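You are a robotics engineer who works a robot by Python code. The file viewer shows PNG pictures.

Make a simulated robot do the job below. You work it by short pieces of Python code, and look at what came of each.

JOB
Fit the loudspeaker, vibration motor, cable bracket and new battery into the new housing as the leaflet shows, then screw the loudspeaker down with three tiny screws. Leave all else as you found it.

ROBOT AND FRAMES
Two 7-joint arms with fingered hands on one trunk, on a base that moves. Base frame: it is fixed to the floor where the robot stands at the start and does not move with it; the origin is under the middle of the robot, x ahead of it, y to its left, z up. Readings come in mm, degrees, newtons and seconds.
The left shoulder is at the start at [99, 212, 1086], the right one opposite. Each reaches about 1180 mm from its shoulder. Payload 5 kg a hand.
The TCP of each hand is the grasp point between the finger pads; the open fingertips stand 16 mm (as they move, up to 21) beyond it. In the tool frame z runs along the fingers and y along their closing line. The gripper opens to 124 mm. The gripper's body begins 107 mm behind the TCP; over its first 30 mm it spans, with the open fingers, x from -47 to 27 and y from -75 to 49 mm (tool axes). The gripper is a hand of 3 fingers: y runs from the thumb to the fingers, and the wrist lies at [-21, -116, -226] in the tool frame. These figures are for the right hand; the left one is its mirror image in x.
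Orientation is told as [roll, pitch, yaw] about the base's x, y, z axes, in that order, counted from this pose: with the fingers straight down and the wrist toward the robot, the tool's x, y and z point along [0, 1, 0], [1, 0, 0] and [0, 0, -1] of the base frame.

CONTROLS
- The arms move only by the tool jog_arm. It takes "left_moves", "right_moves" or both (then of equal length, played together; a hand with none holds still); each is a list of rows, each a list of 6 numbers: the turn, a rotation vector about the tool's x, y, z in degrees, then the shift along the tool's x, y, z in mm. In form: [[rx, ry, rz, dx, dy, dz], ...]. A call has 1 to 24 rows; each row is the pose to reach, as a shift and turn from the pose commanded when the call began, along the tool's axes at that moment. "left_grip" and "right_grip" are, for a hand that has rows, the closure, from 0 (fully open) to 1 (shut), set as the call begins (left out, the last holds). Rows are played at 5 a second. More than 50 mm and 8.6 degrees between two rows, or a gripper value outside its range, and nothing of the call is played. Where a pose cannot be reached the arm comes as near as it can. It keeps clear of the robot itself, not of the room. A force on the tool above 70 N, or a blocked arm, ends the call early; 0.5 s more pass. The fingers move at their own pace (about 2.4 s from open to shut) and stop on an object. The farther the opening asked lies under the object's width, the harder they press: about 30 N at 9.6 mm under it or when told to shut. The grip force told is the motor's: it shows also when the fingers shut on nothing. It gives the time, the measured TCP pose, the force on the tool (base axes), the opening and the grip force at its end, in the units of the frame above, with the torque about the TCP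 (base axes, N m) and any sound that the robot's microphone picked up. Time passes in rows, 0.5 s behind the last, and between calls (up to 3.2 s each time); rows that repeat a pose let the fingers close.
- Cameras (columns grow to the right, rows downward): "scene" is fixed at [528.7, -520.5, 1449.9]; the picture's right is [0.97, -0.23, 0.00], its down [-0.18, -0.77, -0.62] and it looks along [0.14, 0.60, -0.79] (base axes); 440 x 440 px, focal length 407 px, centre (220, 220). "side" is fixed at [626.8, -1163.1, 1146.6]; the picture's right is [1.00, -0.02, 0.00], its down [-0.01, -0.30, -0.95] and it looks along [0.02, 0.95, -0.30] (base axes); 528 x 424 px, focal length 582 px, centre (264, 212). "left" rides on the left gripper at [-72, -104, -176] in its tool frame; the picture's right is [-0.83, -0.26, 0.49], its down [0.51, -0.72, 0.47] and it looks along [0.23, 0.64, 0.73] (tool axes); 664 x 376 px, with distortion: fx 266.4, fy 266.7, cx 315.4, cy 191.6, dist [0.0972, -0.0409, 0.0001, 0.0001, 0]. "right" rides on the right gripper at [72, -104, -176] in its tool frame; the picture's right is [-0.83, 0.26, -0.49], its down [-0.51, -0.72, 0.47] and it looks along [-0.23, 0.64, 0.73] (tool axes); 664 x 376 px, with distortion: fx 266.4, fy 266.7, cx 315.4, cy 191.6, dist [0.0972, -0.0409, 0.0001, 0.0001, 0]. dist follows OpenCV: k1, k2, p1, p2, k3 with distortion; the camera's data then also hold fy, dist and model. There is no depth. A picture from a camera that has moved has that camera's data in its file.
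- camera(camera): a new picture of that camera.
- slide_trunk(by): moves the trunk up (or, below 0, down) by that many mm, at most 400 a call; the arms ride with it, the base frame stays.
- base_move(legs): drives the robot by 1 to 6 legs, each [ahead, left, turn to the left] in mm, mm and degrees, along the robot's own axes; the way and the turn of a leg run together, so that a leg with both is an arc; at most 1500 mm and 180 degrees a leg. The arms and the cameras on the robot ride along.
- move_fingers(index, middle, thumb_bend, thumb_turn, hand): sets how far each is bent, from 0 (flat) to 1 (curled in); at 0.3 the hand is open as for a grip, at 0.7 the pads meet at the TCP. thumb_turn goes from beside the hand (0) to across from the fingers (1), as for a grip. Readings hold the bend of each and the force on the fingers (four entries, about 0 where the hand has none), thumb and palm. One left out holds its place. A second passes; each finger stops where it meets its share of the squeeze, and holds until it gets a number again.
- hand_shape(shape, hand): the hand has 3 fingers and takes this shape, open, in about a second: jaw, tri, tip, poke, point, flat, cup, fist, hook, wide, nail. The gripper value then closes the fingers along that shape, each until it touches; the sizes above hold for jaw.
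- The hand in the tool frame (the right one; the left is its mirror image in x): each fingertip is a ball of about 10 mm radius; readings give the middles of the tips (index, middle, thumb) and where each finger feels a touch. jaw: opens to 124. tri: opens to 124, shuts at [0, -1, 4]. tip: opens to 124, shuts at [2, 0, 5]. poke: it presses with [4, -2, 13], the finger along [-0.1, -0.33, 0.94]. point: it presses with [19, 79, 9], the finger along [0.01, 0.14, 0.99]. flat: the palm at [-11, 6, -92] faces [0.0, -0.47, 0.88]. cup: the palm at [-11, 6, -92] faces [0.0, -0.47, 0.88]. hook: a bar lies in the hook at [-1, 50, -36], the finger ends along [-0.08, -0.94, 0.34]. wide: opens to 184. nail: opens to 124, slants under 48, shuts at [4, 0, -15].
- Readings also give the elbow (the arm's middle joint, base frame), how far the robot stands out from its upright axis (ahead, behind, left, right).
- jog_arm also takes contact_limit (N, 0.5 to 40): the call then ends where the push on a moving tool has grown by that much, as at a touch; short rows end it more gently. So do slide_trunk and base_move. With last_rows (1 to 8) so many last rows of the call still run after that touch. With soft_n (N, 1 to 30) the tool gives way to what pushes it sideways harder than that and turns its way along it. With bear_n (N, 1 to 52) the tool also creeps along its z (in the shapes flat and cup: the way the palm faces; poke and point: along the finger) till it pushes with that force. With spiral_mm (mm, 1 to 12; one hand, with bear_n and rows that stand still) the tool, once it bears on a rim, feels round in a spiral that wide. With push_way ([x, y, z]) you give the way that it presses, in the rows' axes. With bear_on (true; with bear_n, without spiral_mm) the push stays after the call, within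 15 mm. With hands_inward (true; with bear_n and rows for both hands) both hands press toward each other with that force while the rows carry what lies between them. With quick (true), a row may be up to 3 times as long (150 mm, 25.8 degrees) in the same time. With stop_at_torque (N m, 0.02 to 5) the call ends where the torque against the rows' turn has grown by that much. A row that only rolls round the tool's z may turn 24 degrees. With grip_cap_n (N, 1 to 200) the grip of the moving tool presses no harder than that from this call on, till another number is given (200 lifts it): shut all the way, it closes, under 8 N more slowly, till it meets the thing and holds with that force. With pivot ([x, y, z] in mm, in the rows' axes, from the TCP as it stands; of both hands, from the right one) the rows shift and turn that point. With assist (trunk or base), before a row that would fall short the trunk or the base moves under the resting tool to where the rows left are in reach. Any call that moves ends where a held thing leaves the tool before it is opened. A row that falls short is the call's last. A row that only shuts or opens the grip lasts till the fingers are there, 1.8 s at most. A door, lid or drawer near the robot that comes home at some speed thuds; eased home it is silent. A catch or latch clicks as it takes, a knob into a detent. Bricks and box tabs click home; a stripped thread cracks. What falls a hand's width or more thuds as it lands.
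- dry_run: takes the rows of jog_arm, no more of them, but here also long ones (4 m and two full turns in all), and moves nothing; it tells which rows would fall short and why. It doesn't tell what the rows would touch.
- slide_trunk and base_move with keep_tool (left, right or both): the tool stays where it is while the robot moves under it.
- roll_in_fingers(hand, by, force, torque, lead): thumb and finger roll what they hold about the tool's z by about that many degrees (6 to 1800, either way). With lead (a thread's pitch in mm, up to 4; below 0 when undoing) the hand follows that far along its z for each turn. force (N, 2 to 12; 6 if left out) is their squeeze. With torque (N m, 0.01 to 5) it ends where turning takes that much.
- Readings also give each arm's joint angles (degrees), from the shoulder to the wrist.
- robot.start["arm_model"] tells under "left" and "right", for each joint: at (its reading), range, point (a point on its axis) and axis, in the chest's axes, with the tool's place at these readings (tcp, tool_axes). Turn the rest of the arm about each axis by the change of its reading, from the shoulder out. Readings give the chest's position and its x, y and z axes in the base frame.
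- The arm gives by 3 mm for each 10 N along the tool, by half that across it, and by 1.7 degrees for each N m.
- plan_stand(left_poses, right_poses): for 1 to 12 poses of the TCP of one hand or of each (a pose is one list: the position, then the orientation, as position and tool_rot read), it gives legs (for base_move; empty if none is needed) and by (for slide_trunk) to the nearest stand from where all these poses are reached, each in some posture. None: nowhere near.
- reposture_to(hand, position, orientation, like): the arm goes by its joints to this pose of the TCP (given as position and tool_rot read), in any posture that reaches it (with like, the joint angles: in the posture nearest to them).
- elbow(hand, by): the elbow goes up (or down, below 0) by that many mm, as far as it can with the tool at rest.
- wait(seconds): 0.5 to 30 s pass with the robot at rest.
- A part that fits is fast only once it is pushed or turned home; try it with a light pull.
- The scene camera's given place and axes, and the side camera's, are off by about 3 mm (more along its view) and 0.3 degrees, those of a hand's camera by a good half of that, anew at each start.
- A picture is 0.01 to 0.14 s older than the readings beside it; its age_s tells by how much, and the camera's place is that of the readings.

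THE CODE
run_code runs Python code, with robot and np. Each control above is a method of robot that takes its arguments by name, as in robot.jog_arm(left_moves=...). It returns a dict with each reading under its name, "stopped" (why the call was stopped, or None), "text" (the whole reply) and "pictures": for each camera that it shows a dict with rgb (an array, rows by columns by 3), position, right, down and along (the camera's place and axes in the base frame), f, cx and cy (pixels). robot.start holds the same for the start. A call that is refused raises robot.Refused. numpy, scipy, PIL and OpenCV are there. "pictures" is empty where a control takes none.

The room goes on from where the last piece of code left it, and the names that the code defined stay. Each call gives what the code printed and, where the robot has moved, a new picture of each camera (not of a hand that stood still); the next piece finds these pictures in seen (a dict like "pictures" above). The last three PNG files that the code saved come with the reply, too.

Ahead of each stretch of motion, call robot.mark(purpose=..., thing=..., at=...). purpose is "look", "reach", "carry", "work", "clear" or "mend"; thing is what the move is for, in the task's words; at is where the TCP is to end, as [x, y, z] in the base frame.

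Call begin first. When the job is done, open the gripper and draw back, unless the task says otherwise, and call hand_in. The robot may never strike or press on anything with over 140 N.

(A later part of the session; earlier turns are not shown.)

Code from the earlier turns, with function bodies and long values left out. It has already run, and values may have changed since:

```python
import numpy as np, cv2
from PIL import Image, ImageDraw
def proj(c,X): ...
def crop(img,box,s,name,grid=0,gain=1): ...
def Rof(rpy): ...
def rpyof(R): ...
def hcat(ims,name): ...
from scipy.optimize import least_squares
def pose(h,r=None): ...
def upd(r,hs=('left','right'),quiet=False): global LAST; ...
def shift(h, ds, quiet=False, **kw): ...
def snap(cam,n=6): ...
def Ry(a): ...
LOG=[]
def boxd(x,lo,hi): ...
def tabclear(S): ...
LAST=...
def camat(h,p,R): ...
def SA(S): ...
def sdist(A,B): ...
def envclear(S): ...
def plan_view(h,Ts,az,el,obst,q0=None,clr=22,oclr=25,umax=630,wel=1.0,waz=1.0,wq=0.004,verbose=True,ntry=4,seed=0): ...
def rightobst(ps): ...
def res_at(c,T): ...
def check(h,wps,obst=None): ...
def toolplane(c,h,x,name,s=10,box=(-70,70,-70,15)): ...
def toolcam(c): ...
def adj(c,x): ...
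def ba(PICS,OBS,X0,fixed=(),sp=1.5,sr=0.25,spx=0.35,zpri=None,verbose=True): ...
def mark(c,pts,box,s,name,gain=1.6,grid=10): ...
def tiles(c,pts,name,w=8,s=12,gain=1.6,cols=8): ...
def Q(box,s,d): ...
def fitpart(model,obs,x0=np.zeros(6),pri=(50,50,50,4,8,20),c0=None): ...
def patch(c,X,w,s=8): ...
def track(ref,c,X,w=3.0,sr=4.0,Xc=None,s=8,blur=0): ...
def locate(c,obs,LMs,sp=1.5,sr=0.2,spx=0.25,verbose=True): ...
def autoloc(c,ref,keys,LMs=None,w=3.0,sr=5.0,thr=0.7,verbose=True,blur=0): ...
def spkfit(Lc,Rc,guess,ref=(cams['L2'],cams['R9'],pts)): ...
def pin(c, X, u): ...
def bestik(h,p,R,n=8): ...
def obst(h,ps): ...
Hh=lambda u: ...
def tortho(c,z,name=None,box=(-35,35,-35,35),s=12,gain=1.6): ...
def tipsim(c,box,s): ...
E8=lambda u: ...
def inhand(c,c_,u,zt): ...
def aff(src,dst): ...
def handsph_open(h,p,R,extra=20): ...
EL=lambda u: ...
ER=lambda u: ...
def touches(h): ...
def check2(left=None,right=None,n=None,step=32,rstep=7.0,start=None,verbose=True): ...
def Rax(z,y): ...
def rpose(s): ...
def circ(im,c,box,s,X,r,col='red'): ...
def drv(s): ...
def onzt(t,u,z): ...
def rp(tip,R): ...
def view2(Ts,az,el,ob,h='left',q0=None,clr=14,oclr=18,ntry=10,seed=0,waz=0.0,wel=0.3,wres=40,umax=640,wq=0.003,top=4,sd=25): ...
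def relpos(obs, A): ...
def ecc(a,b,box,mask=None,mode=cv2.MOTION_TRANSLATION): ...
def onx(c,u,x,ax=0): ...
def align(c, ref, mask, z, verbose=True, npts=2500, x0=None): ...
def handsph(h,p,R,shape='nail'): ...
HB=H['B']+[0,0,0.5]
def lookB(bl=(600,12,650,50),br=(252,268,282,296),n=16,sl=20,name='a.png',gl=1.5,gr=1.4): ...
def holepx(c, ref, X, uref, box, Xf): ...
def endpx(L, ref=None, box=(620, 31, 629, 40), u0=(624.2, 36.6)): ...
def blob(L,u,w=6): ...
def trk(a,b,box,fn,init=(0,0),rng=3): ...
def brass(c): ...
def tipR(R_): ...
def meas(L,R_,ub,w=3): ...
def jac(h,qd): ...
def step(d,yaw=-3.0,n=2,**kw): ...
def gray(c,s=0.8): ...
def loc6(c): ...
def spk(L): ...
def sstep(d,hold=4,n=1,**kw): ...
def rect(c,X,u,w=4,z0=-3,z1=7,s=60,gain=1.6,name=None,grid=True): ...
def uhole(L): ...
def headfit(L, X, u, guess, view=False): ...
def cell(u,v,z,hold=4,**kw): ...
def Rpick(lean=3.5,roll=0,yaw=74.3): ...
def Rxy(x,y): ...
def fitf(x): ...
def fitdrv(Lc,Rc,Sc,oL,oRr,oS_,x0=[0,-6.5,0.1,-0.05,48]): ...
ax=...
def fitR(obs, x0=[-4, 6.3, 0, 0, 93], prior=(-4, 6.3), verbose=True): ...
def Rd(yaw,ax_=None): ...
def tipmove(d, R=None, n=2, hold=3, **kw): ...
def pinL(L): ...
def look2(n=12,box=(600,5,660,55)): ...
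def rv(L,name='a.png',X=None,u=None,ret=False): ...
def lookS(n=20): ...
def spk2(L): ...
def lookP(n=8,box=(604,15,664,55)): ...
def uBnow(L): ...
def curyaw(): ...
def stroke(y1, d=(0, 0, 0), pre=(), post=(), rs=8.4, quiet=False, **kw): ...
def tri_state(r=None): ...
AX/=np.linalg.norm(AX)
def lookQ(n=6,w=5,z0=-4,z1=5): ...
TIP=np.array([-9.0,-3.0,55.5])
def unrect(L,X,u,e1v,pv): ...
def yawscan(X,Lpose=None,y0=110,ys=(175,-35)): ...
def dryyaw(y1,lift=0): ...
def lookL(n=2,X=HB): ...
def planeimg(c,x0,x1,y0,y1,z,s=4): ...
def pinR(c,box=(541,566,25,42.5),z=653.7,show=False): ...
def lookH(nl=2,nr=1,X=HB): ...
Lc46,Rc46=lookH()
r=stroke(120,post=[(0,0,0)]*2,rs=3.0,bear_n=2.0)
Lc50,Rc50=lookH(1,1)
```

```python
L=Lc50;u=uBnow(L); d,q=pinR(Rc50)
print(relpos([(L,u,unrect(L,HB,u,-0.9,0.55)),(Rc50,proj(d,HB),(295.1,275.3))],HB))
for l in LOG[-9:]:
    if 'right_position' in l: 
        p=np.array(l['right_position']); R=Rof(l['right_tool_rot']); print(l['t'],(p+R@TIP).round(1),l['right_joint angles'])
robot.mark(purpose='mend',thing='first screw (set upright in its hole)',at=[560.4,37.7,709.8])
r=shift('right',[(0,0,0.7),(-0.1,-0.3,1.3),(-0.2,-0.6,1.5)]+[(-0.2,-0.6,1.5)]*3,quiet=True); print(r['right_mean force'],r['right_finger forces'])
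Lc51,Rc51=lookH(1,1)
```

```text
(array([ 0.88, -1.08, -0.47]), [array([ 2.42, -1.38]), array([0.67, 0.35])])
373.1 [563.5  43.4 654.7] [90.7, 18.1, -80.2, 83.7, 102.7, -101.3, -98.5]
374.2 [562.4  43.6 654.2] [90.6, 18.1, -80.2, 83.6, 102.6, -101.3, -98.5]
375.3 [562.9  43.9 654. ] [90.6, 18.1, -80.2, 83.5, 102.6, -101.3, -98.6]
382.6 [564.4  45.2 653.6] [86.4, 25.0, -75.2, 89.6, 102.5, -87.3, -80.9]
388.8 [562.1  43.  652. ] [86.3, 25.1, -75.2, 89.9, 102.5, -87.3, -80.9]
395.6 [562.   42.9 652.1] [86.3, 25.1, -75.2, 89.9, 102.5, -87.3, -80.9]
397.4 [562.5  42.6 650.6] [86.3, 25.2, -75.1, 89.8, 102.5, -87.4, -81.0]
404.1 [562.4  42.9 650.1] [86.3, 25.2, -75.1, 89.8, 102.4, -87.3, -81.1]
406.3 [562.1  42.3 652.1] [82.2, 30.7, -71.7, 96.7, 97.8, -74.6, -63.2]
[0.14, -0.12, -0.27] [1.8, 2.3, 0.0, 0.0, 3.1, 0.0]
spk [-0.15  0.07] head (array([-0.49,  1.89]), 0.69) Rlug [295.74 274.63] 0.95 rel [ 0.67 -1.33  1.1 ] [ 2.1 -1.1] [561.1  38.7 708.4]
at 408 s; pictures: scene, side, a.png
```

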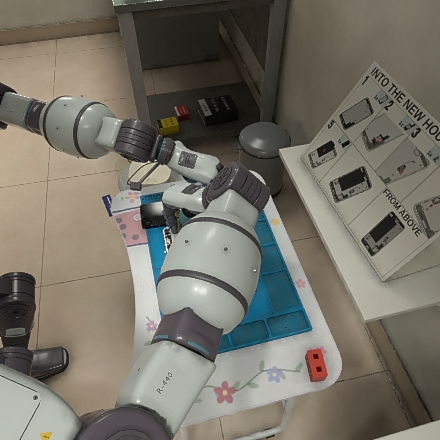

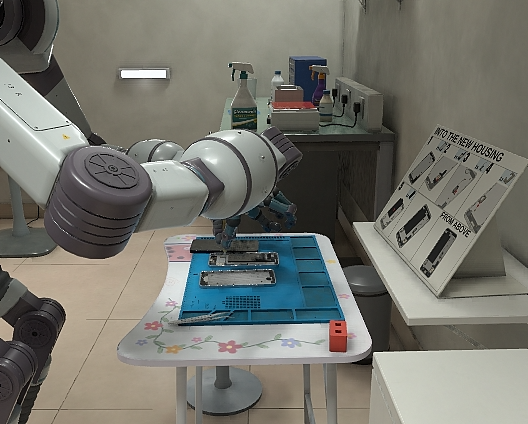

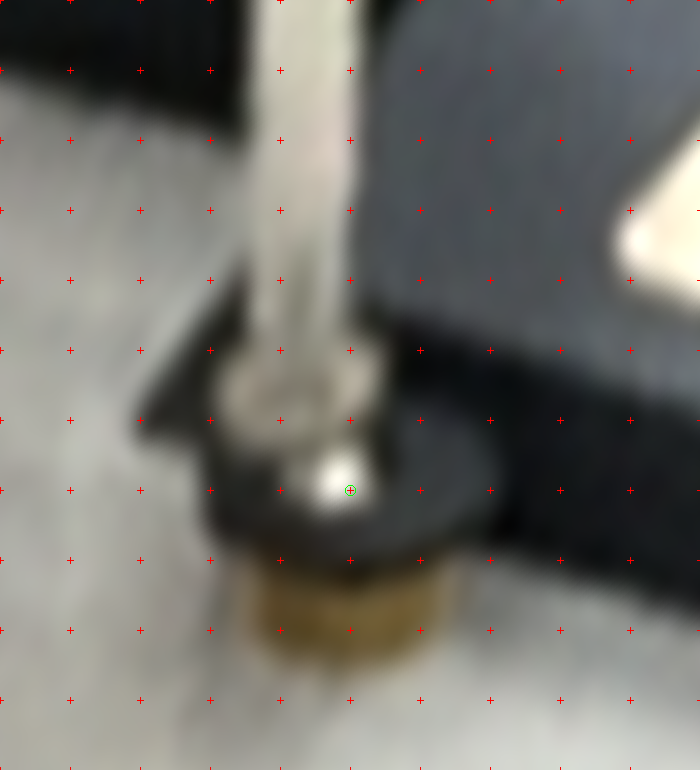

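```python
from scipy import ndimage as ndi
def rarr(L,X,u,w=4,z0=-2,z1=12,s=20):
    c=pin(L,X,u); v=X-c['position']; v/=np.linalg.norm(v); e1=np.cross(v,[0,0,1.]); e1/=np.linalg.norm(e1); e2=np.cross(e1,v)
    a=(np.arange(int(2*w*s))+.5)/s-w; b=z1-(np.arange(int((z1-z0)*s))+.5)/s
    G=X+a[None,:,None]*e1+b[:,None,None]*e2; U=proj(c,G).astype(np.float32)
    return cv2.remap(np.asarray(c['rgb'],np.float32),U[...,0],U[...,1],cv2.INTER_LANCZOS4),a,b
def bitprof(L,X,u):
    I,a,b=rarr(L,X,u,w=5,z0=-2,z1=13); g=ndi.gaussian_filter(I[...,0],(3,1)); out=[]
    gx=np.gradient(g,axis=1)
    rows=(b>4)&(b<7); c0=a[np.argmax(ndi.uniform_filter1d(g[rows].mean(0),30))]
    for i in range(len(b)):
        def pk(sg,lo,hi):
            m=(a>lo)&(a<hi); y=sg*gx[i]*m; k=y.argmax(); w=np.clip(y-0.5*y[k],0,None)*(abs(a-a[k])<0.5); return (w*a).sum()/max(w.sum(),1e-6)
        l,r=pk(1,c0-1.8,c0-0.3),pk(-1,c0+0.3,c0+1.8); out.append((b[i],(l+r)/2,r-l))
    return np.array(out)
import matplotlib; matplotlib.use('Agg'); import matplotlib.pyplot as plt
fig,ax=plt.subplots(2,1,figsize=(12,9))
for n in (42,43,44,45,46,48,49,50,51):
    L=globals()['Lc%d'%n]; o=bitprof(L,HB,uBnow(L)); ax[0].plot(o[:,0],o[:,2],label=str(n)); ax[1].plot(o[:,0],o[:,1])
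ax[0].legend(); ax[0].grid(); ax[1].grid(); plt.savefig('a.png')
```

```text
Traceback (most recent call last):
  File "code292", line 16, in <module>
    import matplotlib; matplotlib.use('Agg'); import matplotlib.pyplot as plt
    ^^^^^^^^^^^^^^^^^
ModuleNotFoundError: No module named 'matplotlib'
at 408 s; pictures: none, as the robot has not moved
```

```python
for n in (42,43,44,45,46,48,49,50,51):
    L=globals()['Lc%d'%n]; o=bitprof(L,HB,uBnow(L))[::-1]
    print(n,'w',o[100:300:10,2].round(2)); print('   c',o[100:300:10,1].round(2))
print(o[100:300:10,0].round(1))
hcat([rect(globals()['Lc%d'%n],HB,uBnow(globals()['Lc%d'%n]),w=2,z0=-1,z1=4,s=80,gain=2.0,grid=False) for n in (43,44,46,49,51)],'a.png')
```

```text
42 w [2.3  1.77 1.32 1.37 1.42 1.42 1.47 1.53 1.55 1.56 1.53 1.53 1.65 1.82 1.97 2.08 2.17 2.19 2.2  2.22]
   c [ 0.11  0.26  0.12  0.13  0.08  0.07  0.03 -0.01 -0.01 -0.   -0.01 -0.01 -0.04 -0.04 -0.04 -0.05 -0.09 -0.09 -0.09 -0.11]
43 w [1.42 1.39 1.38 1.39 1.49 1.57 1.53 1.5  1.53 1.55 1.61 1.71 1.88 2.11 2.16 2.18 2.19 2.21 2.19 2.22]
   c [ 0.07  0.08  0.08  0.05  0.02 -0.01 -0.01 -0.03 -0.05 -0.03 -0.05 -0.06 -0.04 -0.09 -0.08 -0.1  -0.11 -0.13 -0.14 -0.16]
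44 w [1.43 1.44 1.4  1.41 1.55 1.55 1.53 1.49 1.52 1.65 1.83 1.96 2.13 2.16 2.16 2.19 2.18 2.21 2.19 2.2 ]
   c [ 0.09  0.08  0.09  0.07  0.02 -0.01 -0.   -0.01 -0.04 -0.03 -0.03 -0.02 -0.04 -0.06 -0.07 -0.09 -0.09 -0.11 -0.13 -0.15]
45 w [1.58 1.51 1.52 1.48 1.43 1.5  1.57 1.59 1.58 1.58 1.72 1.92 2.08 2.2  2.19 2.17 2.2  2.2  2.21 2.19]
   c [-1.52 -1.52 -1.52 -1.52 -1.52 -1.5  -1.49 -1.48 -1.47 -1.47 -1.49 -1.49 -1.49 -1.48 -1.47 -1.46 -1.46 -1.44 -1.44 -1.44]
46 w [1.52 1.49 1.46 1.5  1.54 1.55 1.54 1.52 1.54 1.68 1.83 2.03 2.12 2.15 2.14 2.19 2.21 2.21 2.22 2.24]
   c [-0.2  -0.17 -0.14 -0.15 -0.17 -0.17 -0.17 -0.15 -0.13 -0.12 -0.11 -0.11 -0.07 -0.06 -0.05 -0.06 -0.05 -0.03 -0.    0.01]
48 w [1.46 1.49 1.44 1.52 1.53 1.57 1.55 1.49 1.51 1.57 1.65 1.78 1.98 2.17 2.16 2.15 2.17 2.17 2.19 2.23]
   c [-0.09 -0.08 -0.04 -0.08 -0.09 -0.09 -0.08 -0.06 -0.03 -0.02 -0.02 -0.03 -0.03 -0.02 -0.    0.01  0.02  0.03  0.06  0.06]
49 w [1.49 1.5  1.48 1.48 1.53 1.55 1.56 1.5  1.53 1.56 1.65 1.82 2.07 2.17 2.18 2.13 2.18 2.24 2.24 2.2 ]
   c [-0.21 -0.18 -0.14 -0.15 -0.16 -0.17 -0.15 -0.14 -0.13 -0.09 -0.1  -0.07 -0.07 -0.06 -0.05 -0.06 -0.04 -0.03 -0.01 -0.  ]
50 w [1.38 1.41 1.39 1.37 1.44 1.48 1.53 1.63 1.79 1.95 2.13 2.11 2.11 2.07 2.07 2.08 2.13 2.09 2.12 2.13]
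   c [-0.83 -0.83 -0.79 -0.77 -0.77 -0.78 -0.77 -0.75 -0.75 -0.73 -0.72 -0.7  -0.66 -0.63 -0.59 -0.59 -0.6  -0.58 -0.56 -0.55]
51 w [1.32 1.31 1.42 1.47 1.46 1.5  1.5  1.51 1.52 1.59 1.72 1.87 1.98 2.09 2.1  2.09 2.07 2.12 2.13 2.12]
   c [-0.73 -0.71 -0.72 -0.67 -0.66 -0.67 -0.65 -0.63 -0.61 -0.58 -0.56 -0.56 -0.53 -0.52 -0.5  -0.49 -0.47 -0.48 -0.48 -0.47]
[ 3.   3.5  4.   4.5  5.   5.5  6.   6.5  7.   7.5  8.   8.5  9.   9.5 10.  10.5 11.  11.5 12.  12.5]
at 408 s; pictures: a.png
```

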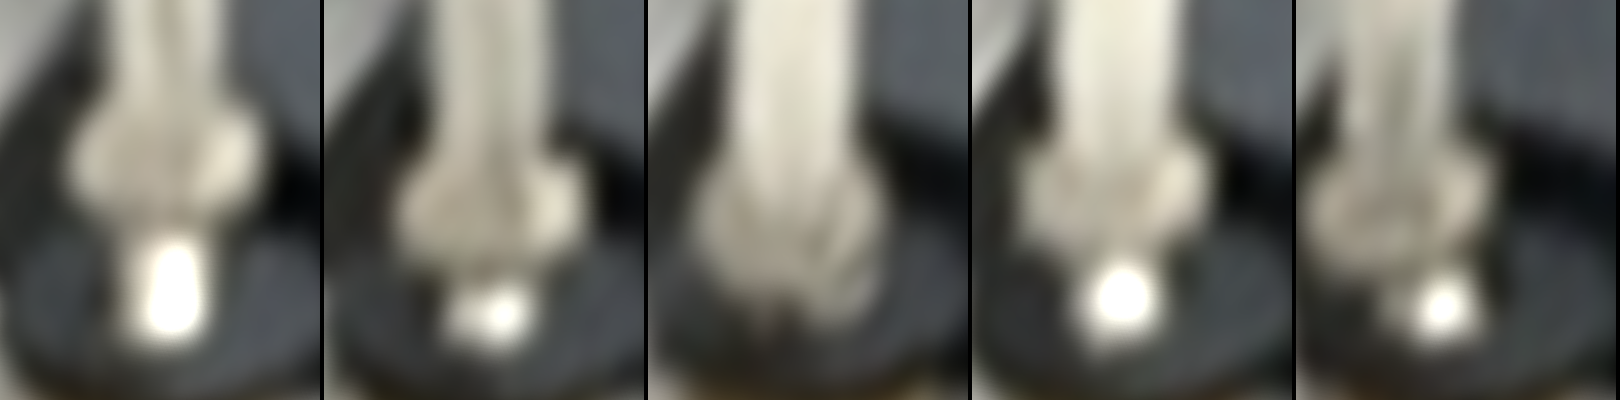

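```python
def bitpos(L,X,u):
    o=bitprof(L,X,u)[::-1]; b,c,w=o.T
    ws=ndi.uniform_filter1d(w,8); best=None
    for s in np.arange(6.5,11.6,0.05):
        m=(b>s-3)&(b<min(s+3,12.9)); f=np.clip((b[m]-s)/2.0,-.5,.5); A=np.c_[np.ones(m.sum()),f]
        k=np.linalg.lstsq(A,w[m],rcond=None)[0]; e=np.mean((A@k-w[m])**2)+0.02*(k[1]-0.65)**2+0.02*(k[0]-1.85)**2
        if best is None or e<best[0]: best=(e,s)
    s=best[1]; m=(b>s-5)&(b<min(s+4,12.9)); k=np.polyfit(b[m],c[m],1); pj=s-6.78
    return np.polyval(k,pj+1.0),pj,k[0]
def frame(L,X):
    v=L['position']-X; t=np.array([v[0],v[1],0]); t/=np.linalg.norm(t); return np.cross(-t,[0,0,1.]),t,v[2]/np.linalg.norm(v)
UT=np.array([295.1,275.3])
def est(L,R_,X=HB,u=None,quiet=False):
    u=uBnow(L) if u is None else u; e,pj,ln=bitpos(L,X,u); d,q=pinR(R_); e1,t,se=frame(L,X); ce=np.sqrt(1-se*se)
    P0=X+e*e1+pj/ce*np.array([0,0,1.]); v=ce*t+np.array([0,0,se])
    a=proj(d,P0); b=proj(d,P0+v)-a; s=(UT-a)@b/(b@b); res=UT-(a+s*b); D=P0+s*v-X
    if not quiet: print('e1 %.2f proj %.2f lean %.3f | t %.2f h %.2f xy'%(e,pj,ln,D@t,D[2]),D[:2].round(2),'res',res.round(2),q)
    return D,d,(e,pj)
for n in (42,43,44,45,46,48,49,50,51):
    print(n,end=' '); est(globals()['Lc%d'%n],globals()['Rc%d'%n])
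e1,t_,se=frame(Lc51,HB)
for n,tt in ((44,0.0),(46,0.85),(49,0.05),(50,1.4),(51,0.4)):
    L=globals()['Lc%d'%n]; D,d,(e,pj)=est(L,globals()['Rc%d'%n],quiet=True); print(n,proj(d,HB+e*e1+tt*t_+np.array([0,0,(pj+.57*tt)/.82])).round(2))
```

```text
42 e1 0.08 proj 2.97 lean -0.023 | t -0.07 h 3.57 xy [-0.04 -0.1 ] res [0.03 0.06] 1.0
43 e1 0.07 proj 2.12 lean -0.023 | t -0.11 h 2.51 xy [-0.   -0.13] res [0.08 0.15] 1.0
44 e1 0.10 proj 1.37 lean -0.023 | t -0.19 h 1.54 xy [ 0.01 -0.21] res [0.07 0.14] 1.0
45 e1 -1.53 proj 1.67 lean 0.009 | t -0.58 h 1.63 xy [1.61 0.26] res [-0.69 -0.62] 0.97
46 e1 -0.21 proj 1.27 lean 0.019 | t -0.25 h 1.37 xy [ 0.31 -0.11] res [-0.65 -0.58] 0.97
48 e1 -0.11 proj 1.82 lean 0.015 | t -1.53 h 1.16 xy [ 0.85 -1.27] res [-0.54 -0.49] 0.97
49 e1 -0.20 proj 1.72 lean 0.020 | t -1.51 h 1.04 xy [ 0.93 -1.21] res [-0.81 -0.73] 0.97
50 e1 -0.92 proj 0.12 lean 0.033 | t -1.23 h -0.71 xy [ 1.41 -0.61] res [-1.27 -0.59] 0.95
51 e1 -0.74 proj 1.52 lean 0.031 | t -1.37 h 0.90 xy [ 1.33 -0.82] res [-1.3 -0.6] 0.95
44 [295.25 275.04]
46 [296.75 274.77]
49 [297.33 274.46]
50 [297.87 272.64]
51 [297.41 273.71]
at 408 s; pictures: none, as the robot has not moved
```

```python
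UT=np.array([297.4,273.7])
def tip_from_px(u,T0=np.array([-9,-3,55.5])):
    c=camat('right',np.zeros(3),np.eye(3)); a=np.array([-0.1,-0.1,0.99]); b1=np.cross(a,[0,1,0.]); b2=np.cross(a,b1)
    du=proj(c,T0)-np.array([295.2,275.1])
    s=least_squares(lambda k:proj(c,T0+k[0]*b1+k[1]*b2)-du-u,[0,0]); return T0+s.x[0]*b1+s.x[1]*b2,du
print(tip_from_px(UT))
def tstep(d,dy=-1.5,n=2,hold=3,**kw):
    p,R0_=pose('right'); rows=[]
    for k in list(range(1,n+1))+[n]*hold:
        rows.append([float(x) for x in np.r_[R0_.T@np.array([0,0,dy*k/n]),R0_.T@(np.array(d,float)*k/n)]])
    if 'bear_n' in kw: kw['push_way']=[float(x) for x in R0_.T@np.array([0,0,-1.])]
    r=robot.jog_arm(right_moves=rows,pivot=[float(x) for x in TIP],**kw); upd(r,('right',),quiet=True)
    print('t',r['t'],'yaw %.1f'%curyaw(),r['stopped'],'F',r.get('right_mean force'),'ff',np.array(r['right_finger forces'])[[0,1,4]]); return r
def lookE(nl=1,nr=1,name='a.png'):
    L=snap('left',nl); R_=snap('right',nr); u=uBnow(L); D,d,ep=est(L,R_,HB,u)
    im=rect(L,HB,u,w=3,z0=-3,z1=5,s=70,gain=1.9,name=name); return L,R_,D,im
TIP=tip_from_px(UT)[0]
robot.mark(purpose='work',thing='first screw into the loudspeaker middle boss',at=[560.4,38,708])
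r=tstep((-0.45,-0.7,0.15)); Lc52,Rc52,D,_=lookE()
```

```text
(array([-10.66,  -0.79,  55.56]), array([-1.99, -1.62]))
t 408.8 yaw 118.6 None F [0.06, -0.31, -0.49] ff [1.8 2.3 3.1]
e1 -0.12 proj 2.02 lean 0.041 | t -0.80 h 1.91 xy [ 0.5  -0.63] res [-0.08 -0.03] 0.95
at 410 s; pictures: scene, side, a.png
```

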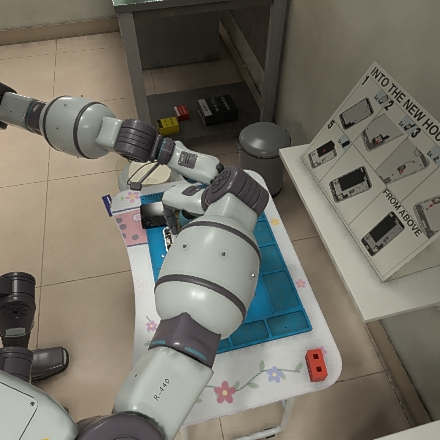

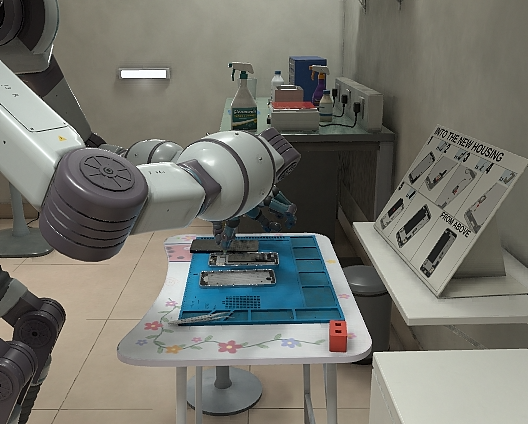

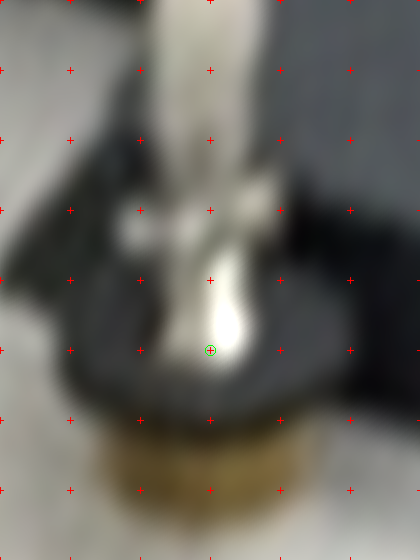

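```python
r=tstep((-0.52,0.68,0.0)); Lc53,Rc53,D,_=lookE()
```

```text
t 415.3 yaw 117.3 None F [0.03, -0.14, -0.27] ff [1.7 2.3 3. ]
e1 0.67 proj 1.82 lean 0.047 | t -0.04 h 2.19 xy [-0.56 -0.37] res [-0.04 -0.02] 0.95
at 415 s; pictures: scene, side, a.png
```

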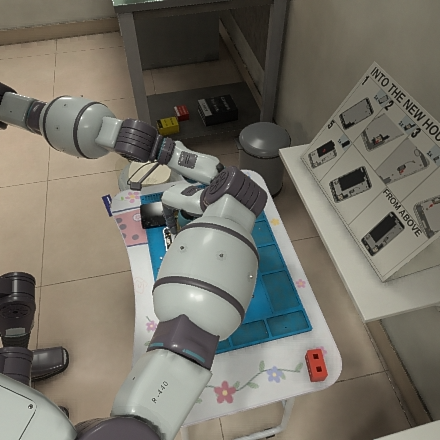

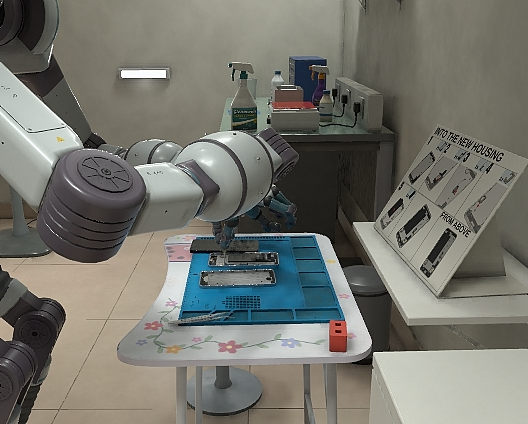

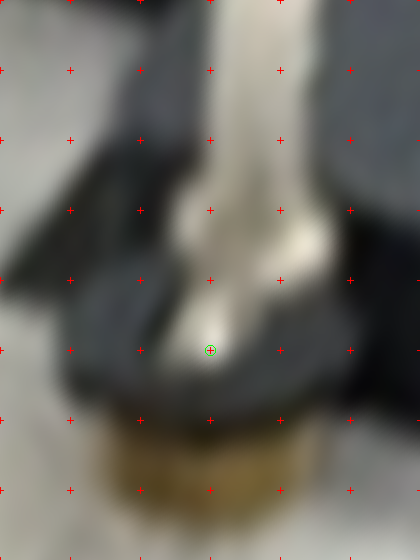

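```python
r=tstep((0.5,0.45,-0.4),dy=0,n=1); Lc54,Rc54,D,_=lookE()
```

```text
t 416.3 yaw 117.3 None F [-0.14, 0.19, -0.11] ff [1.8 2.3 3. ]
e1 -0.06 proj 1.47 lean 0.043 | t 0.67 h 2.26 xy [-0.28  0.61] res [-0.03 -0.01] 0.95
at 417 s; pictures: scene, side, a.png
```

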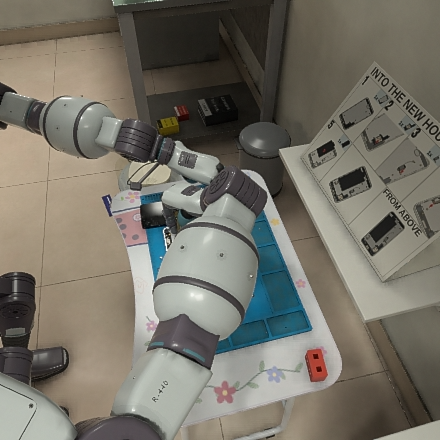

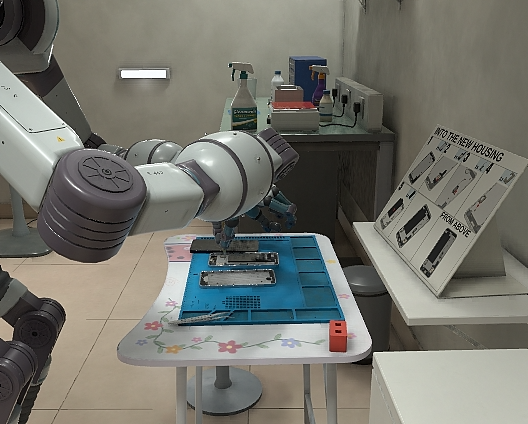

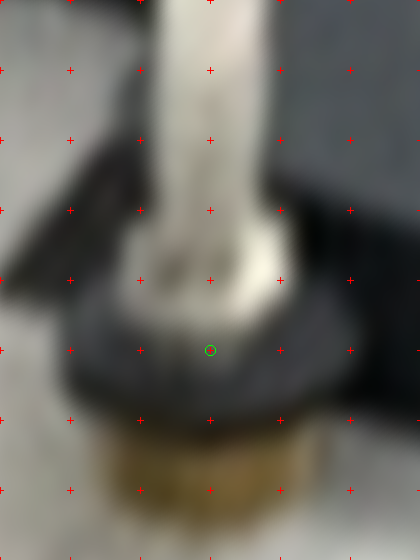

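```python
r=tstep((0.15,-0.35,-0.6),dy=0,n=1); Lc55,Rc55,D,_=lookE()
```

```text
t 417.5 yaw 117.3 None F [-0.35, -0.27, 1.54] ff [1.9 2.4 3. ]
e1 -0.42 proj 1.57 lean 0.034 | t -0.04 h 1.88 xy [0.39 0.17] res [0.31 0.13] 0.95
at 418 s; pictures: scene, side, a.png
```

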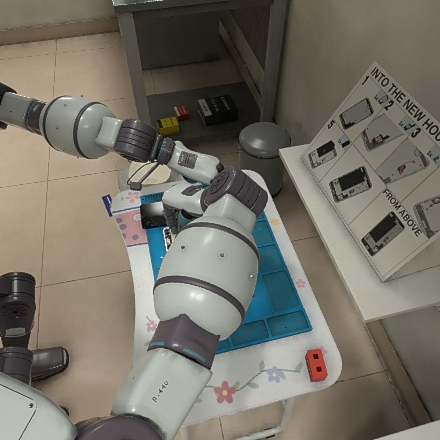

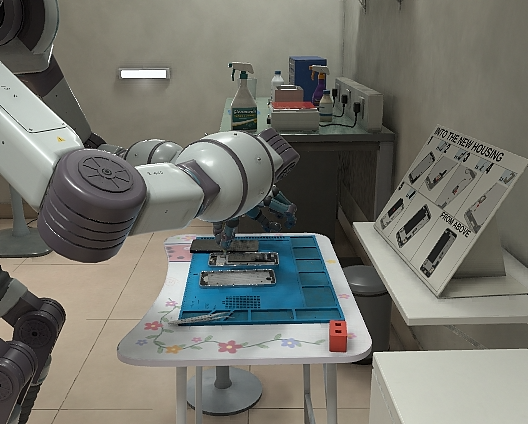

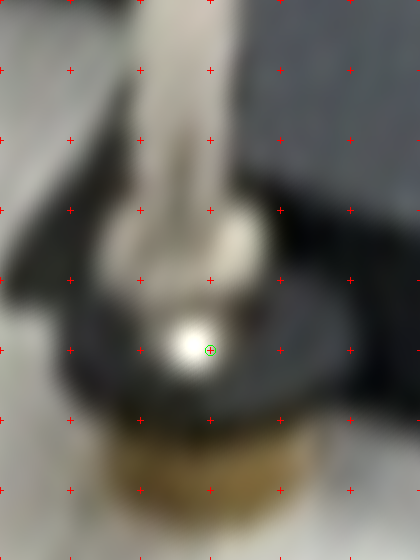

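```python
ims=[];SV=[]
d=np.array([-0.22,-0.12,0.2])
for k in range(3):
    r=tstep(d,dy=-4,n=3,hold=2); L,R_,D,im=lookE(name=None); ims.append(im); SV.append((L,R_,D)); d=np.zeros(3)
    if np.hypot(*D[:2])>0.85: break
hcat(ims,'a.png')
```

```text
t 418.6 yaw 113.1 None F [-0.13, -0.2, 0.73] ff [1.8 2.4 3.1]
e1 -0.34 proj 1.77 lean 0.048 | t -0.64 h 1.71 xy [ 0.61 -0.39] res [-0.23 -0.08] 0.94
t 419.7 yaw 109.4 None F [-0.01, -0.06, 0.53] ff [1.8 2.4 3.1]
e1 -0.16 proj 1.47 lean 0.043 | t -0.24 h 1.62 xy [ 0.26 -0.13] res [0.28 0.08] 0.93
t 421.4 yaw 105.1 None F [0.12, 0.0, -0.76] ff [1.8 2.3 3.2]
e1 -0.22 proj 1.67 lean 0.050 | t -0.27 h 1.84 xy [ 0.33 -0.13] res [-0.09 -0.02] 0.93
at 422 s; pictures: scene, right, side, a.png
```

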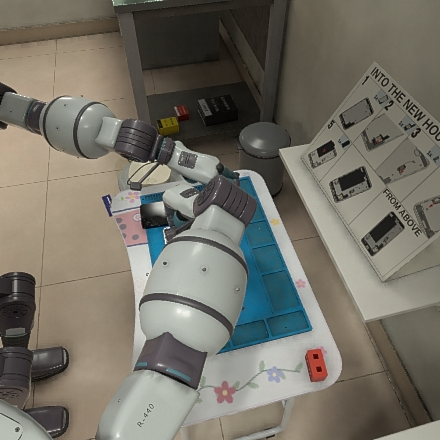

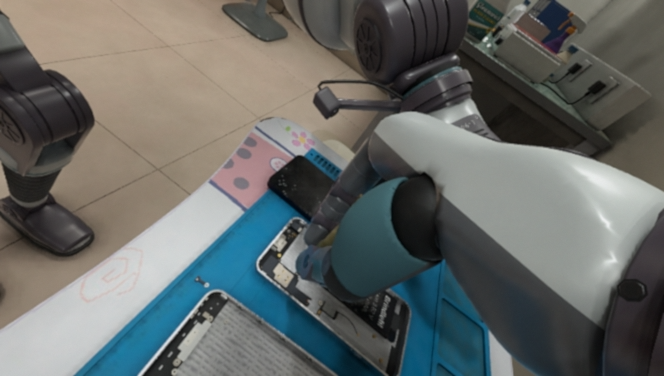

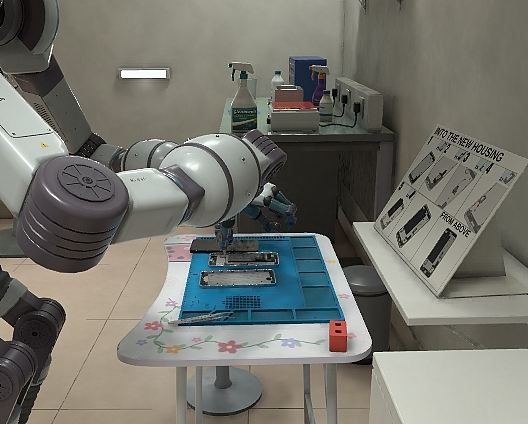

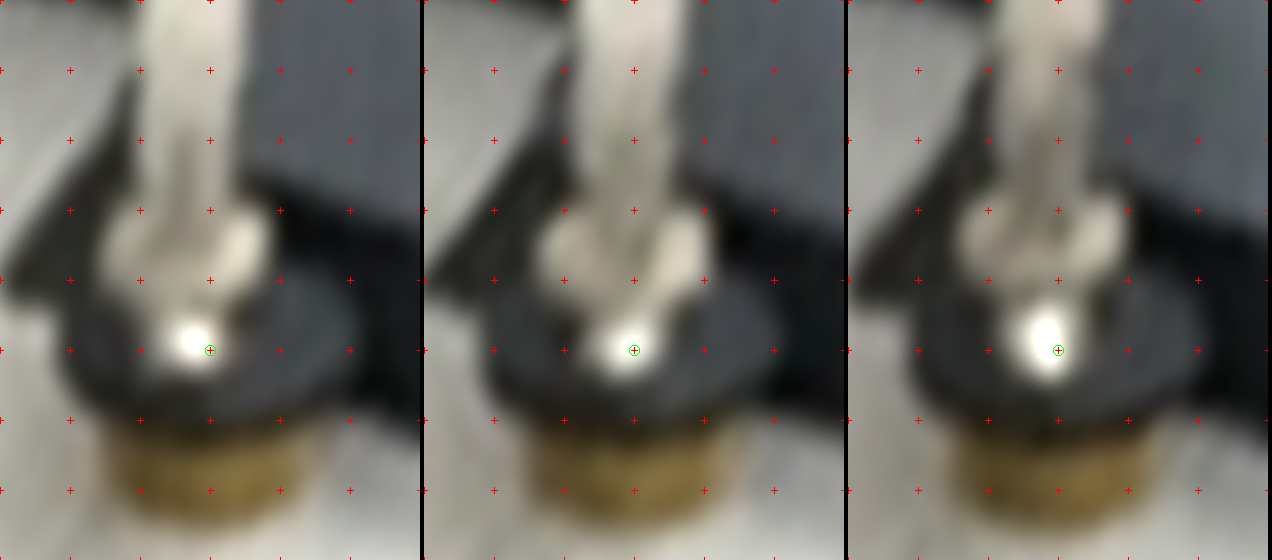

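```python
def servo(n,dy=-8,F=0.9,D0=None,lim=0.9,rows=4):
    ims=[]; D=SV[-1][2] if D0 is None else D0
    for k in range(n):
        fz=LAST['right_mean force'][2]
        d=np.r_[-0.5*D[:2],np.clip(-0.17*(F-fz),-0.3,0.3)]
        r=tstep(d,dy=dy,n=rows,hold=2); L,R_,D,im=lookE(name=None); ims.append(im.resize((280,373))); SV.append((L,R_,D))
        if np.hypot(*D[:2])>lim or r['stopped']: break
    hcat(ims,'a.png')
servo(5)
```

```text
t 423.3 yaw 97.1 None F [0.13, -0.03, 0.79] ff [1.8 2.4 3.1]
e1 -0.28 proj 1.77 lean 0.066 | t -0.54 h 1.78 xy [ 0.51 -0.33] res [-0.44 -0.06] 0.92
t 424.5 yaw 89.0 None F [0.1, -0.58, 1.12] ff [1.8 2.4 3.2]
e1 -0.03 proj 1.32 lean 0.070 | t -0.17 h 1.49 xy [ 0.11 -0.13] res [-0.51 -0.02] 0.91
t 426.3 yaw 81.1 None F [0.08, 0.45, 0.04] ff [1.8 2.4 3.1]
e1 -0.11 proj 1.32 lean 0.070 | t 0.42 h 1.90 xy [-0.12  0.42] res [-0.45  0.03] 0.91
t 429.1 yaw 73.1 None F [-0.45, 0.31, 0.24] ff [1.8 2.3 3.1]
e1 0.74 proj 0.37 lean 0.055 | t 0.54 h 0.82 xy [-0.91  0.1 ] res [ 0.82 -0.14] 0.92
at 429 s; pictures: scene, right, side, a.png
```

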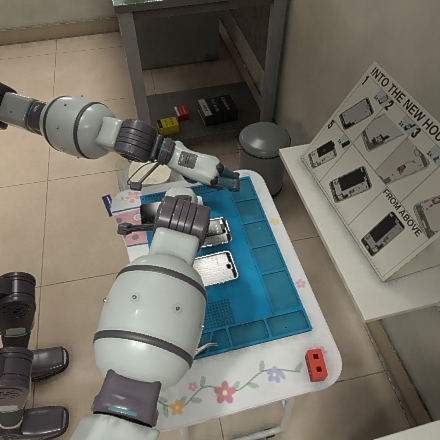

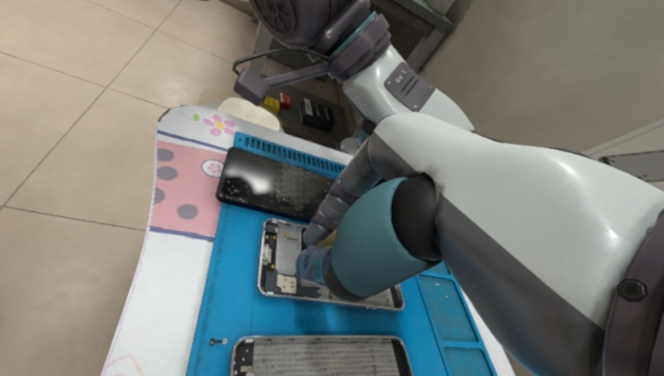

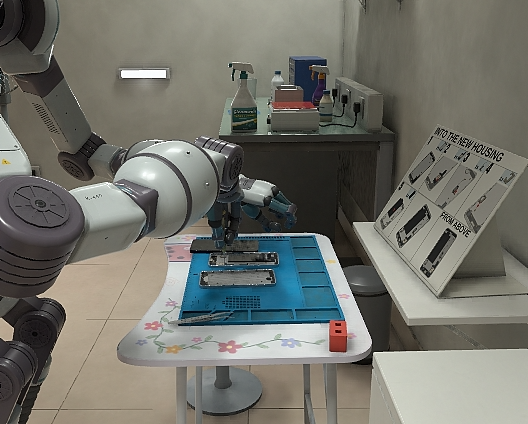

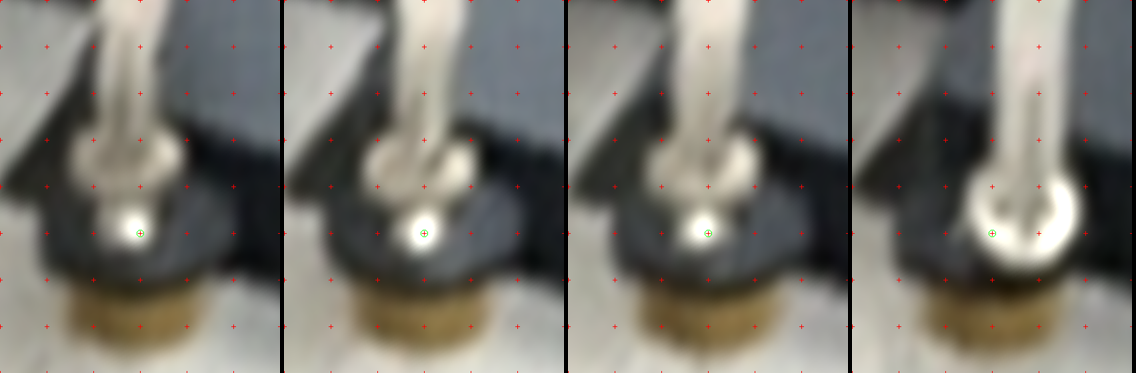

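```python
Lc56,Rc56,D56=SV[-1]
def zoomhead(L,e,pj,w=2,s=80,lo=60,hi=255):
    I,a,b=rarr(L,HB,uBnow(L),w=5,z0=-3,z1=6,s=s); i=int((6-pj-w)*s); j=int((e+5-w)*s); J=I[i:i+2*w*s,j:j+2*w*s].mean(2)
    lo,hi=np.percentile(J,35),np.percentile(J,99.5); return Image.fromarray(np.clip((J-lo)/(hi-lo)*255,0,255).astype(np.uint8)).convert('RGB')
Lx=snap('left',4)
hcat([zoomhead(Lc46,-.2,1.2),zoomhead(Lc50,-.9,.5),zoomhead(Lc54,0,1.2),zoomhead(Lc56,.7,.4),zoomhead(Lx,.7,.4)],'a.png')
rect(Lx,HB,uBnow(Lx),w=5,z0=-4,z1=7,s=70,gain=1.5,name='b.png'); print(spk2(Lx))
tri_state()
```

```text
(array([-0.3 ,  0.26]), array([-4.27,  2.15]), array([1.02, 0.  ]))
centre [-4.3  0.9] gaps im,mt,ti [ 98. 135. 127.] ff [1.8 2.3 3.1] normal [-0.15 -0.1   0.98]
at 429 s; pictures: a.png, b.png
```

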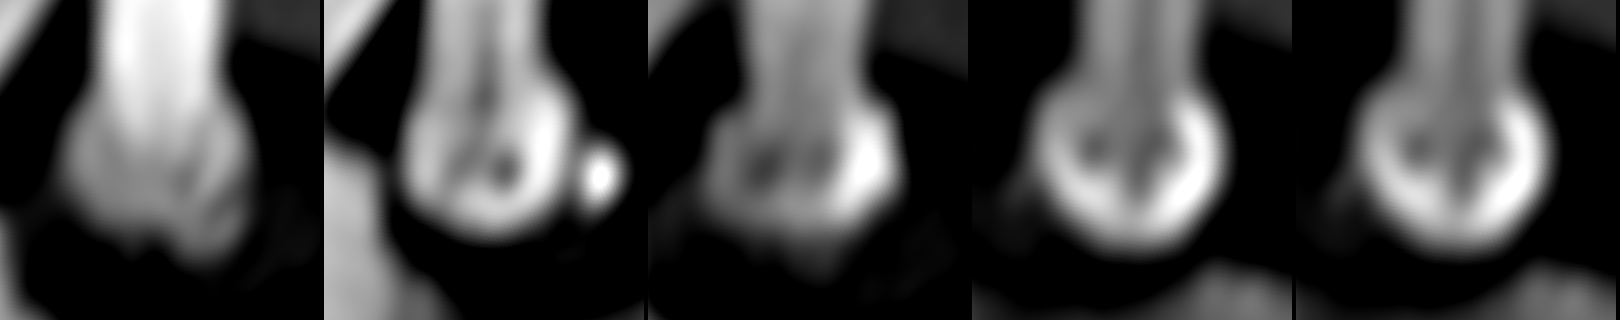

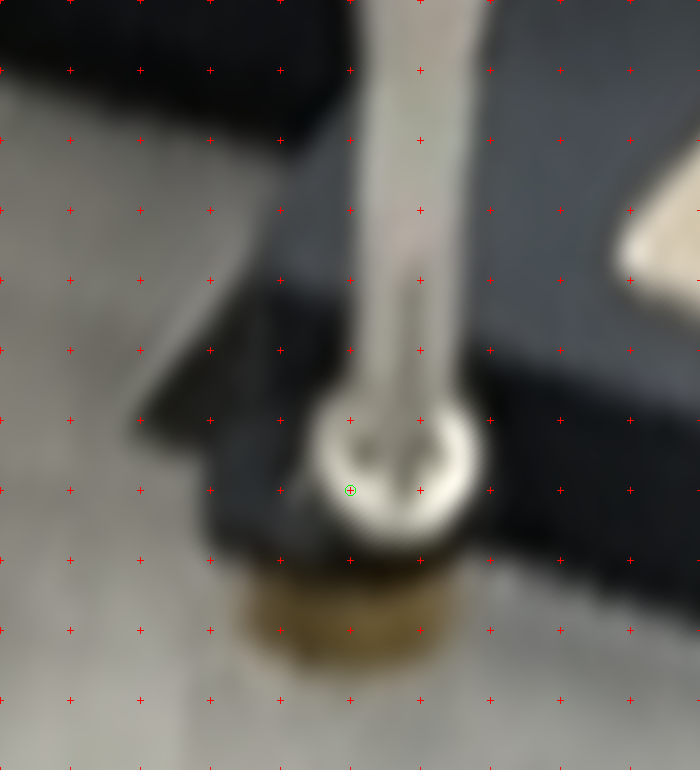

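```python
def silfit(L,X,u,e0,p0,show=False,s=16):
    I,a,b=rarr(L,X,u,w=4,z0=-2,z1=6,s=s); A,B=np.meshgrid(a,b); g=I[...,0]
    e1,t,se=frame(L,X); ce=np.sqrt(1-se*se)
    win=(np.hypot(A-e0,B-p0)<1.9)
    ring=(np.hypot(A-e0,B-p0)>1.5)&(np.hypot(A-e0,B-p0)<1.9)&(abs(A-e0)>1.0); bg=np.percentile(g[ring],50)
    fg=np.percentile(g[np.hypot(A-e0,B-p0)<0.8],30); M=np.clip((g-bg)/(fg-bg),0,1)
    def model(k):
        e,pj,te,tt,Rh=k; n=np.array([te,tt,1.]); n/=np.linalg.norm(n); ax=np.array([n[0],ce*n[2]-se*n[1]]); nv=ce*n[1]+se*n[2]
        la=np.linalg.norm(ax); ad=ax/la; y=(A-e)*ad[0]+(B-pj)*ad[1]; x=(A-e)*ad[1]-(B-pj)*ad[0]
        yy=np.maximum(abs(y)-0.2*la,0); bb=max(abs(nv),0.08)*Rh; q=np.hypot(x/Rh,yy/bb); gq=np.hypot(x/Rh**2,yy/bb**2)/np.maximum(q,1e-6); dh=(q-1)/np.maximum(gq,1e-3)
        dh=np.where(q<0.3,-0.6,dh)
        db=np.maximum(abs(A-e)-0.68,pj-B); ds=np.maximum(np.maximum(abs(x)-0.47,y),-0.3-B)
        from scipy.special import erf
        f=lambda d:0.5-0.5*erf(d/0.27)
        return np.maximum(f(dh),f(db)),f(ds)
    def rs(k):
        m,sh=model(k); w=1-np.clip(sh-m,0,1)*0.0; lo=m; hi=np.maximum(m,sh)
        r=np.where(M>hi,M-hi,np.where(M<lo,M-lo,0))+0.25*(M-hi)*(hi-lo)
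        return np.r_[r[win],6*(k[4]-1.19),0.3*k[2],0.3*k[3]]
    S=min([least_squares(rs,[e0,p0,0,t0,1.19],x_scale=0.1) for t0 in (-0.3,0.3)],key=lambda z:z.cost); k=S.x
    if show:
        m,sh=model(k); return k,S.cost,Image.fromarray((np.dstack([M,np.maximum(m,0.5*sh),M])*255).astype(np.uint8)).crop((16,24,112,112)).resize((240,220),Image.BICUBIC)
    return k,S.cost
ims=[]
for nm,L in [(n,globals()['Lc%d'%n]) for n in (42,43,44,46,49,51,52,53,54,55)]+[('s%d'%i,v[0]) for i,v in enumerate(SV)]:
    u=uBnow(L); e,pj,ln=bitpos(L,HB,u); k,c,im=silfit(L,HB,u,e,pj,True); ims.append(im); print(nm,'bit',round(e,2),round(pj,2),'head',k[:2].round(2),'tilt',np.degrees(np.arctan(k[2:4])).round(0),k[4].round(2),round(c,1))
W_=Image.new('RGB',(240*6,220*3))
for i,im in enumerate(ims): W_.paste(im,(240*(i%6),220*(i//6)))
W_.save('a.png')
```

```text
42 bit 0.08 2.97 head [0.14 2.95] tilt [-1.  3.] 1.13 40.2
43 bit 0.07 2.12 head [0.1  2.09] tilt [-0. 15.] 1.18 26.9
44 bit 0.1 1.37 head [0.11 1.38] tilt [-1.  8.] 1.2 30.2
46 bit -0.21 1.27 head [-0.23  1.36] tilt [-17.  31.] 1.19 19.6
49 bit -0.2 1.72 head [-0.2   1.66] tilt [-2. 15.] 1.16 29.0
51 bit -0.74 1.52 head [-0.73  1.47] tilt [-16.   8.] 1.17 59.6
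52 bit -0.12 2.02 head [-0.1   1.89] tilt [ -9. -15.] 1.15 67.5
53 bit 0.67 1.82 head [0.65 1.73] tilt [ 0. 55.] 1.17 32.7
54 bit -0.06 1.47 head [-0.04  1.16] tilt [-8. 14.] 1.27 25.9
55 bit -0.42 1.57 head [-0.4   1.43] tilt [-4. 13.] 1.18 28.8
s0 bit -0.34 1.77 head [-0.34  1.4 ] tilt [-2. 21.] 1.17 37.4
s1 bit -0.16 1.47 head [-0.1   1.32] tilt [0. 9.] 1.24 27.3
s2 bit -0.22 1.67 head [-0.19  1.58] tilt [-1. 16.] 1.19 42.8
s3 bit -0.28 1.77 head [-0.26  1.56] tilt [-0. 20.] 1.19 42.7
s4 bit -0.03 1.32 head [-0.03  1.34] tilt [-0.  3.] 1.22 43.6
s5 bit -0.11 1.32 head [-0.06  1.36] tilt [1. 8.] 1.21 28.9
s6 bit 0.74 0.37 head [0.7  0.52] tilt [32. 45.] 1.3 31.6
at 429 s; pictures: a.png
```

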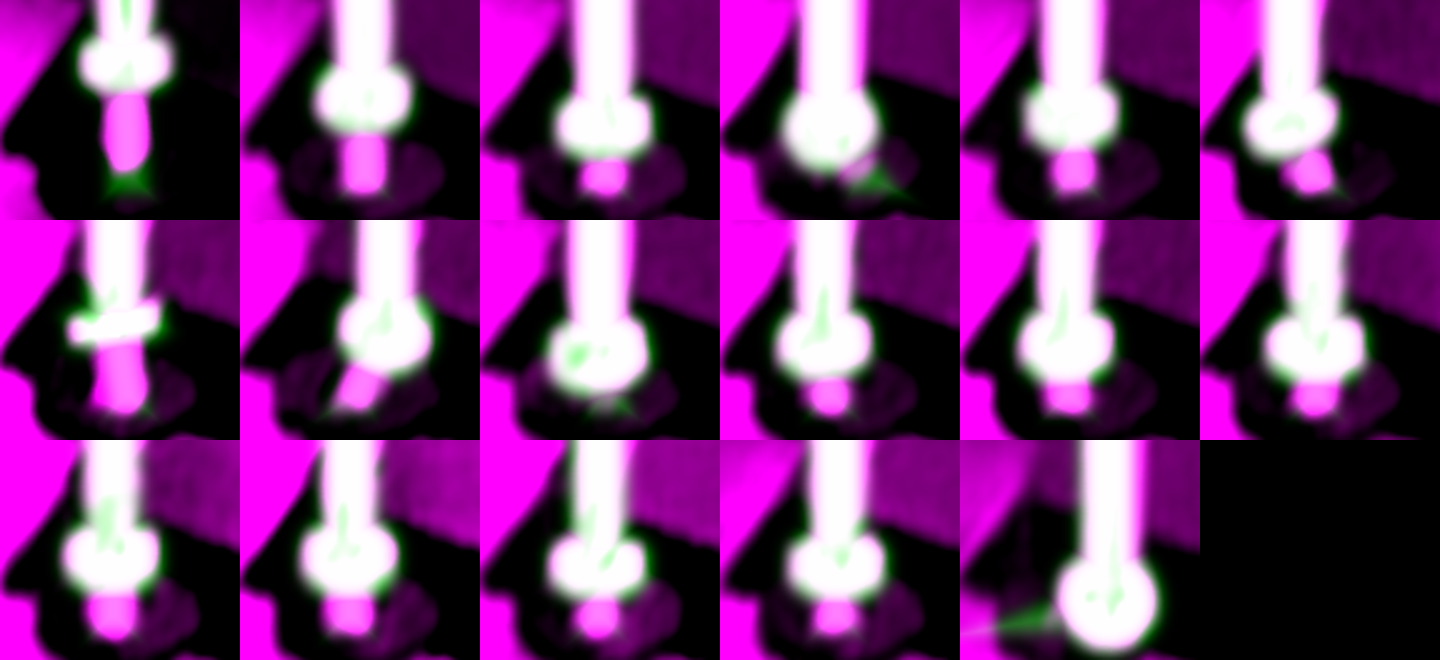

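```python
az=np.radians(209+(66-66)); top=0.061*np.array([np.cos(az),np.sin(az),0])
AXn=Rd(66).T@(np.array([0,0,-1.])-top); AXn/=np.linalg.norm(AXn); print(AX,AXn)
AXold=AX.copy(); 
def stroke2(y1,d=(0,0,0),pre=(),post=(),rs=8.4,**kw):
    # as stroke, the yaw read with the present AX
    return stroke(y1,d,pre,post,rs,**kw)
AX=AXn
print(curyaw())
for y in (150,160,168):
    p,R=pose('right'); tp=p+R@TIP; Rn=Rd(y); print(y,rpyof(Rn).round(1),(tp-Rn@TIP).round(1))
```

```text
[-0.1  -0.1   0.99] [-0.14 -0.05  0.99]
72.84923932228202
150 [  7.9  -2.9 149.8] [563.   41.5 708.3]
160 [  7.9  -2.9 159.8] [563.6  41.6 708.3]
168 [  7.9  -2.9 167.8] [564.1  41.8 708.3]
at 429 s; pictures: none, as the robot has not moved
```

```python
robot.mark(purpose='mend',thing='first screw (upright it and take a new stroke)',at=[564,42,712])
r=stroke(166,pre=[(0.2,-0.1,1.2),(0.3,-0.2,3.0),(0.3,-0.2,4.4)],post=[(0,0,0)]*3,rs=8.0)
def est2(L,R_,X=HB,u=None,quiet=False):
    u=uBnow(L) if u is None else u; e,pj,ln=bitpos(L,X,u)
    try:
        k,c=silfit(L,X,u,e,pj)
        if abs(k[1]-pj)<0.5 and pj<3.4: e=(e+k[0]-0.03)/2; pj=0.75*k[1]+0.25*pj
    except Exception as ex: k=np.zeros(5)
    d,q=pinR(R_); e1,t,se=frame(L,X); ce=np.sqrt(1-se*se)
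    P0=X+e*e1+pj/ce*np.array([0,0,1.]); v=ce*t+np.array([0,0,se])
    a=proj(d,P0); b=proj(d,P0+v)-a; s=(UT-a)@b/(b@b); res=UT-(a+s*b); D=P0+s*v-X
    if not quiet: print('e1 %.2f proj %.2f lean %.3f | t %.2f h %.2f xy'%(e,pj,ln,D@t,D[2]),D[:2].round(2),'res',res.round(2),q,'tilt',np.degrees(np.arctan(k[2:4])).round(0))
    return D,d,(e,pj)
L=snap('left',6); R_=snap('right',6); Lc57,Rc57=L,R_
hcat([rect(L,HB,uBnow(L),w=5,z0=-4,z1=14,s=45,gain=1.8),crop(R_['rgb'],(284,266,304,286),35,None,2,1.2)],'a.png'); est2(L,R_); print(headfit(L,HB,uBnow(L),None),spk2(L)); tri_state()
```

```text
t 433.0 yaw 166.0 None F [-0.4, -0.3, -0.1] [0.07, -0.22, -0.29] T [0.01, -0.02, -0.02] ff [1.8, 2.3, 0.0, 0.0, 2.9, 0.0] tipz [561.7  44.5 656.5] []
e1 0.87 proj 4.77 lean -0.015 | t 0.56 h 6.21 xy [-1.04  0.05] res [0.08 0.15] 0.98 tilt [-1.  6.]
(array([0.87, 4.68]), 0.9) (array([-0.08,  0.28]), array([-5.16,  2.4 ]), array([0.88, 1.08]))
centre [-3.8  1.9] gaps im,mt,ti [103. 127. 130.] ff [1.8 2.3 2.9] normal [-0.15 -0.1   0.98]
at 433 s; pictures: scene, right, side, a.png
```

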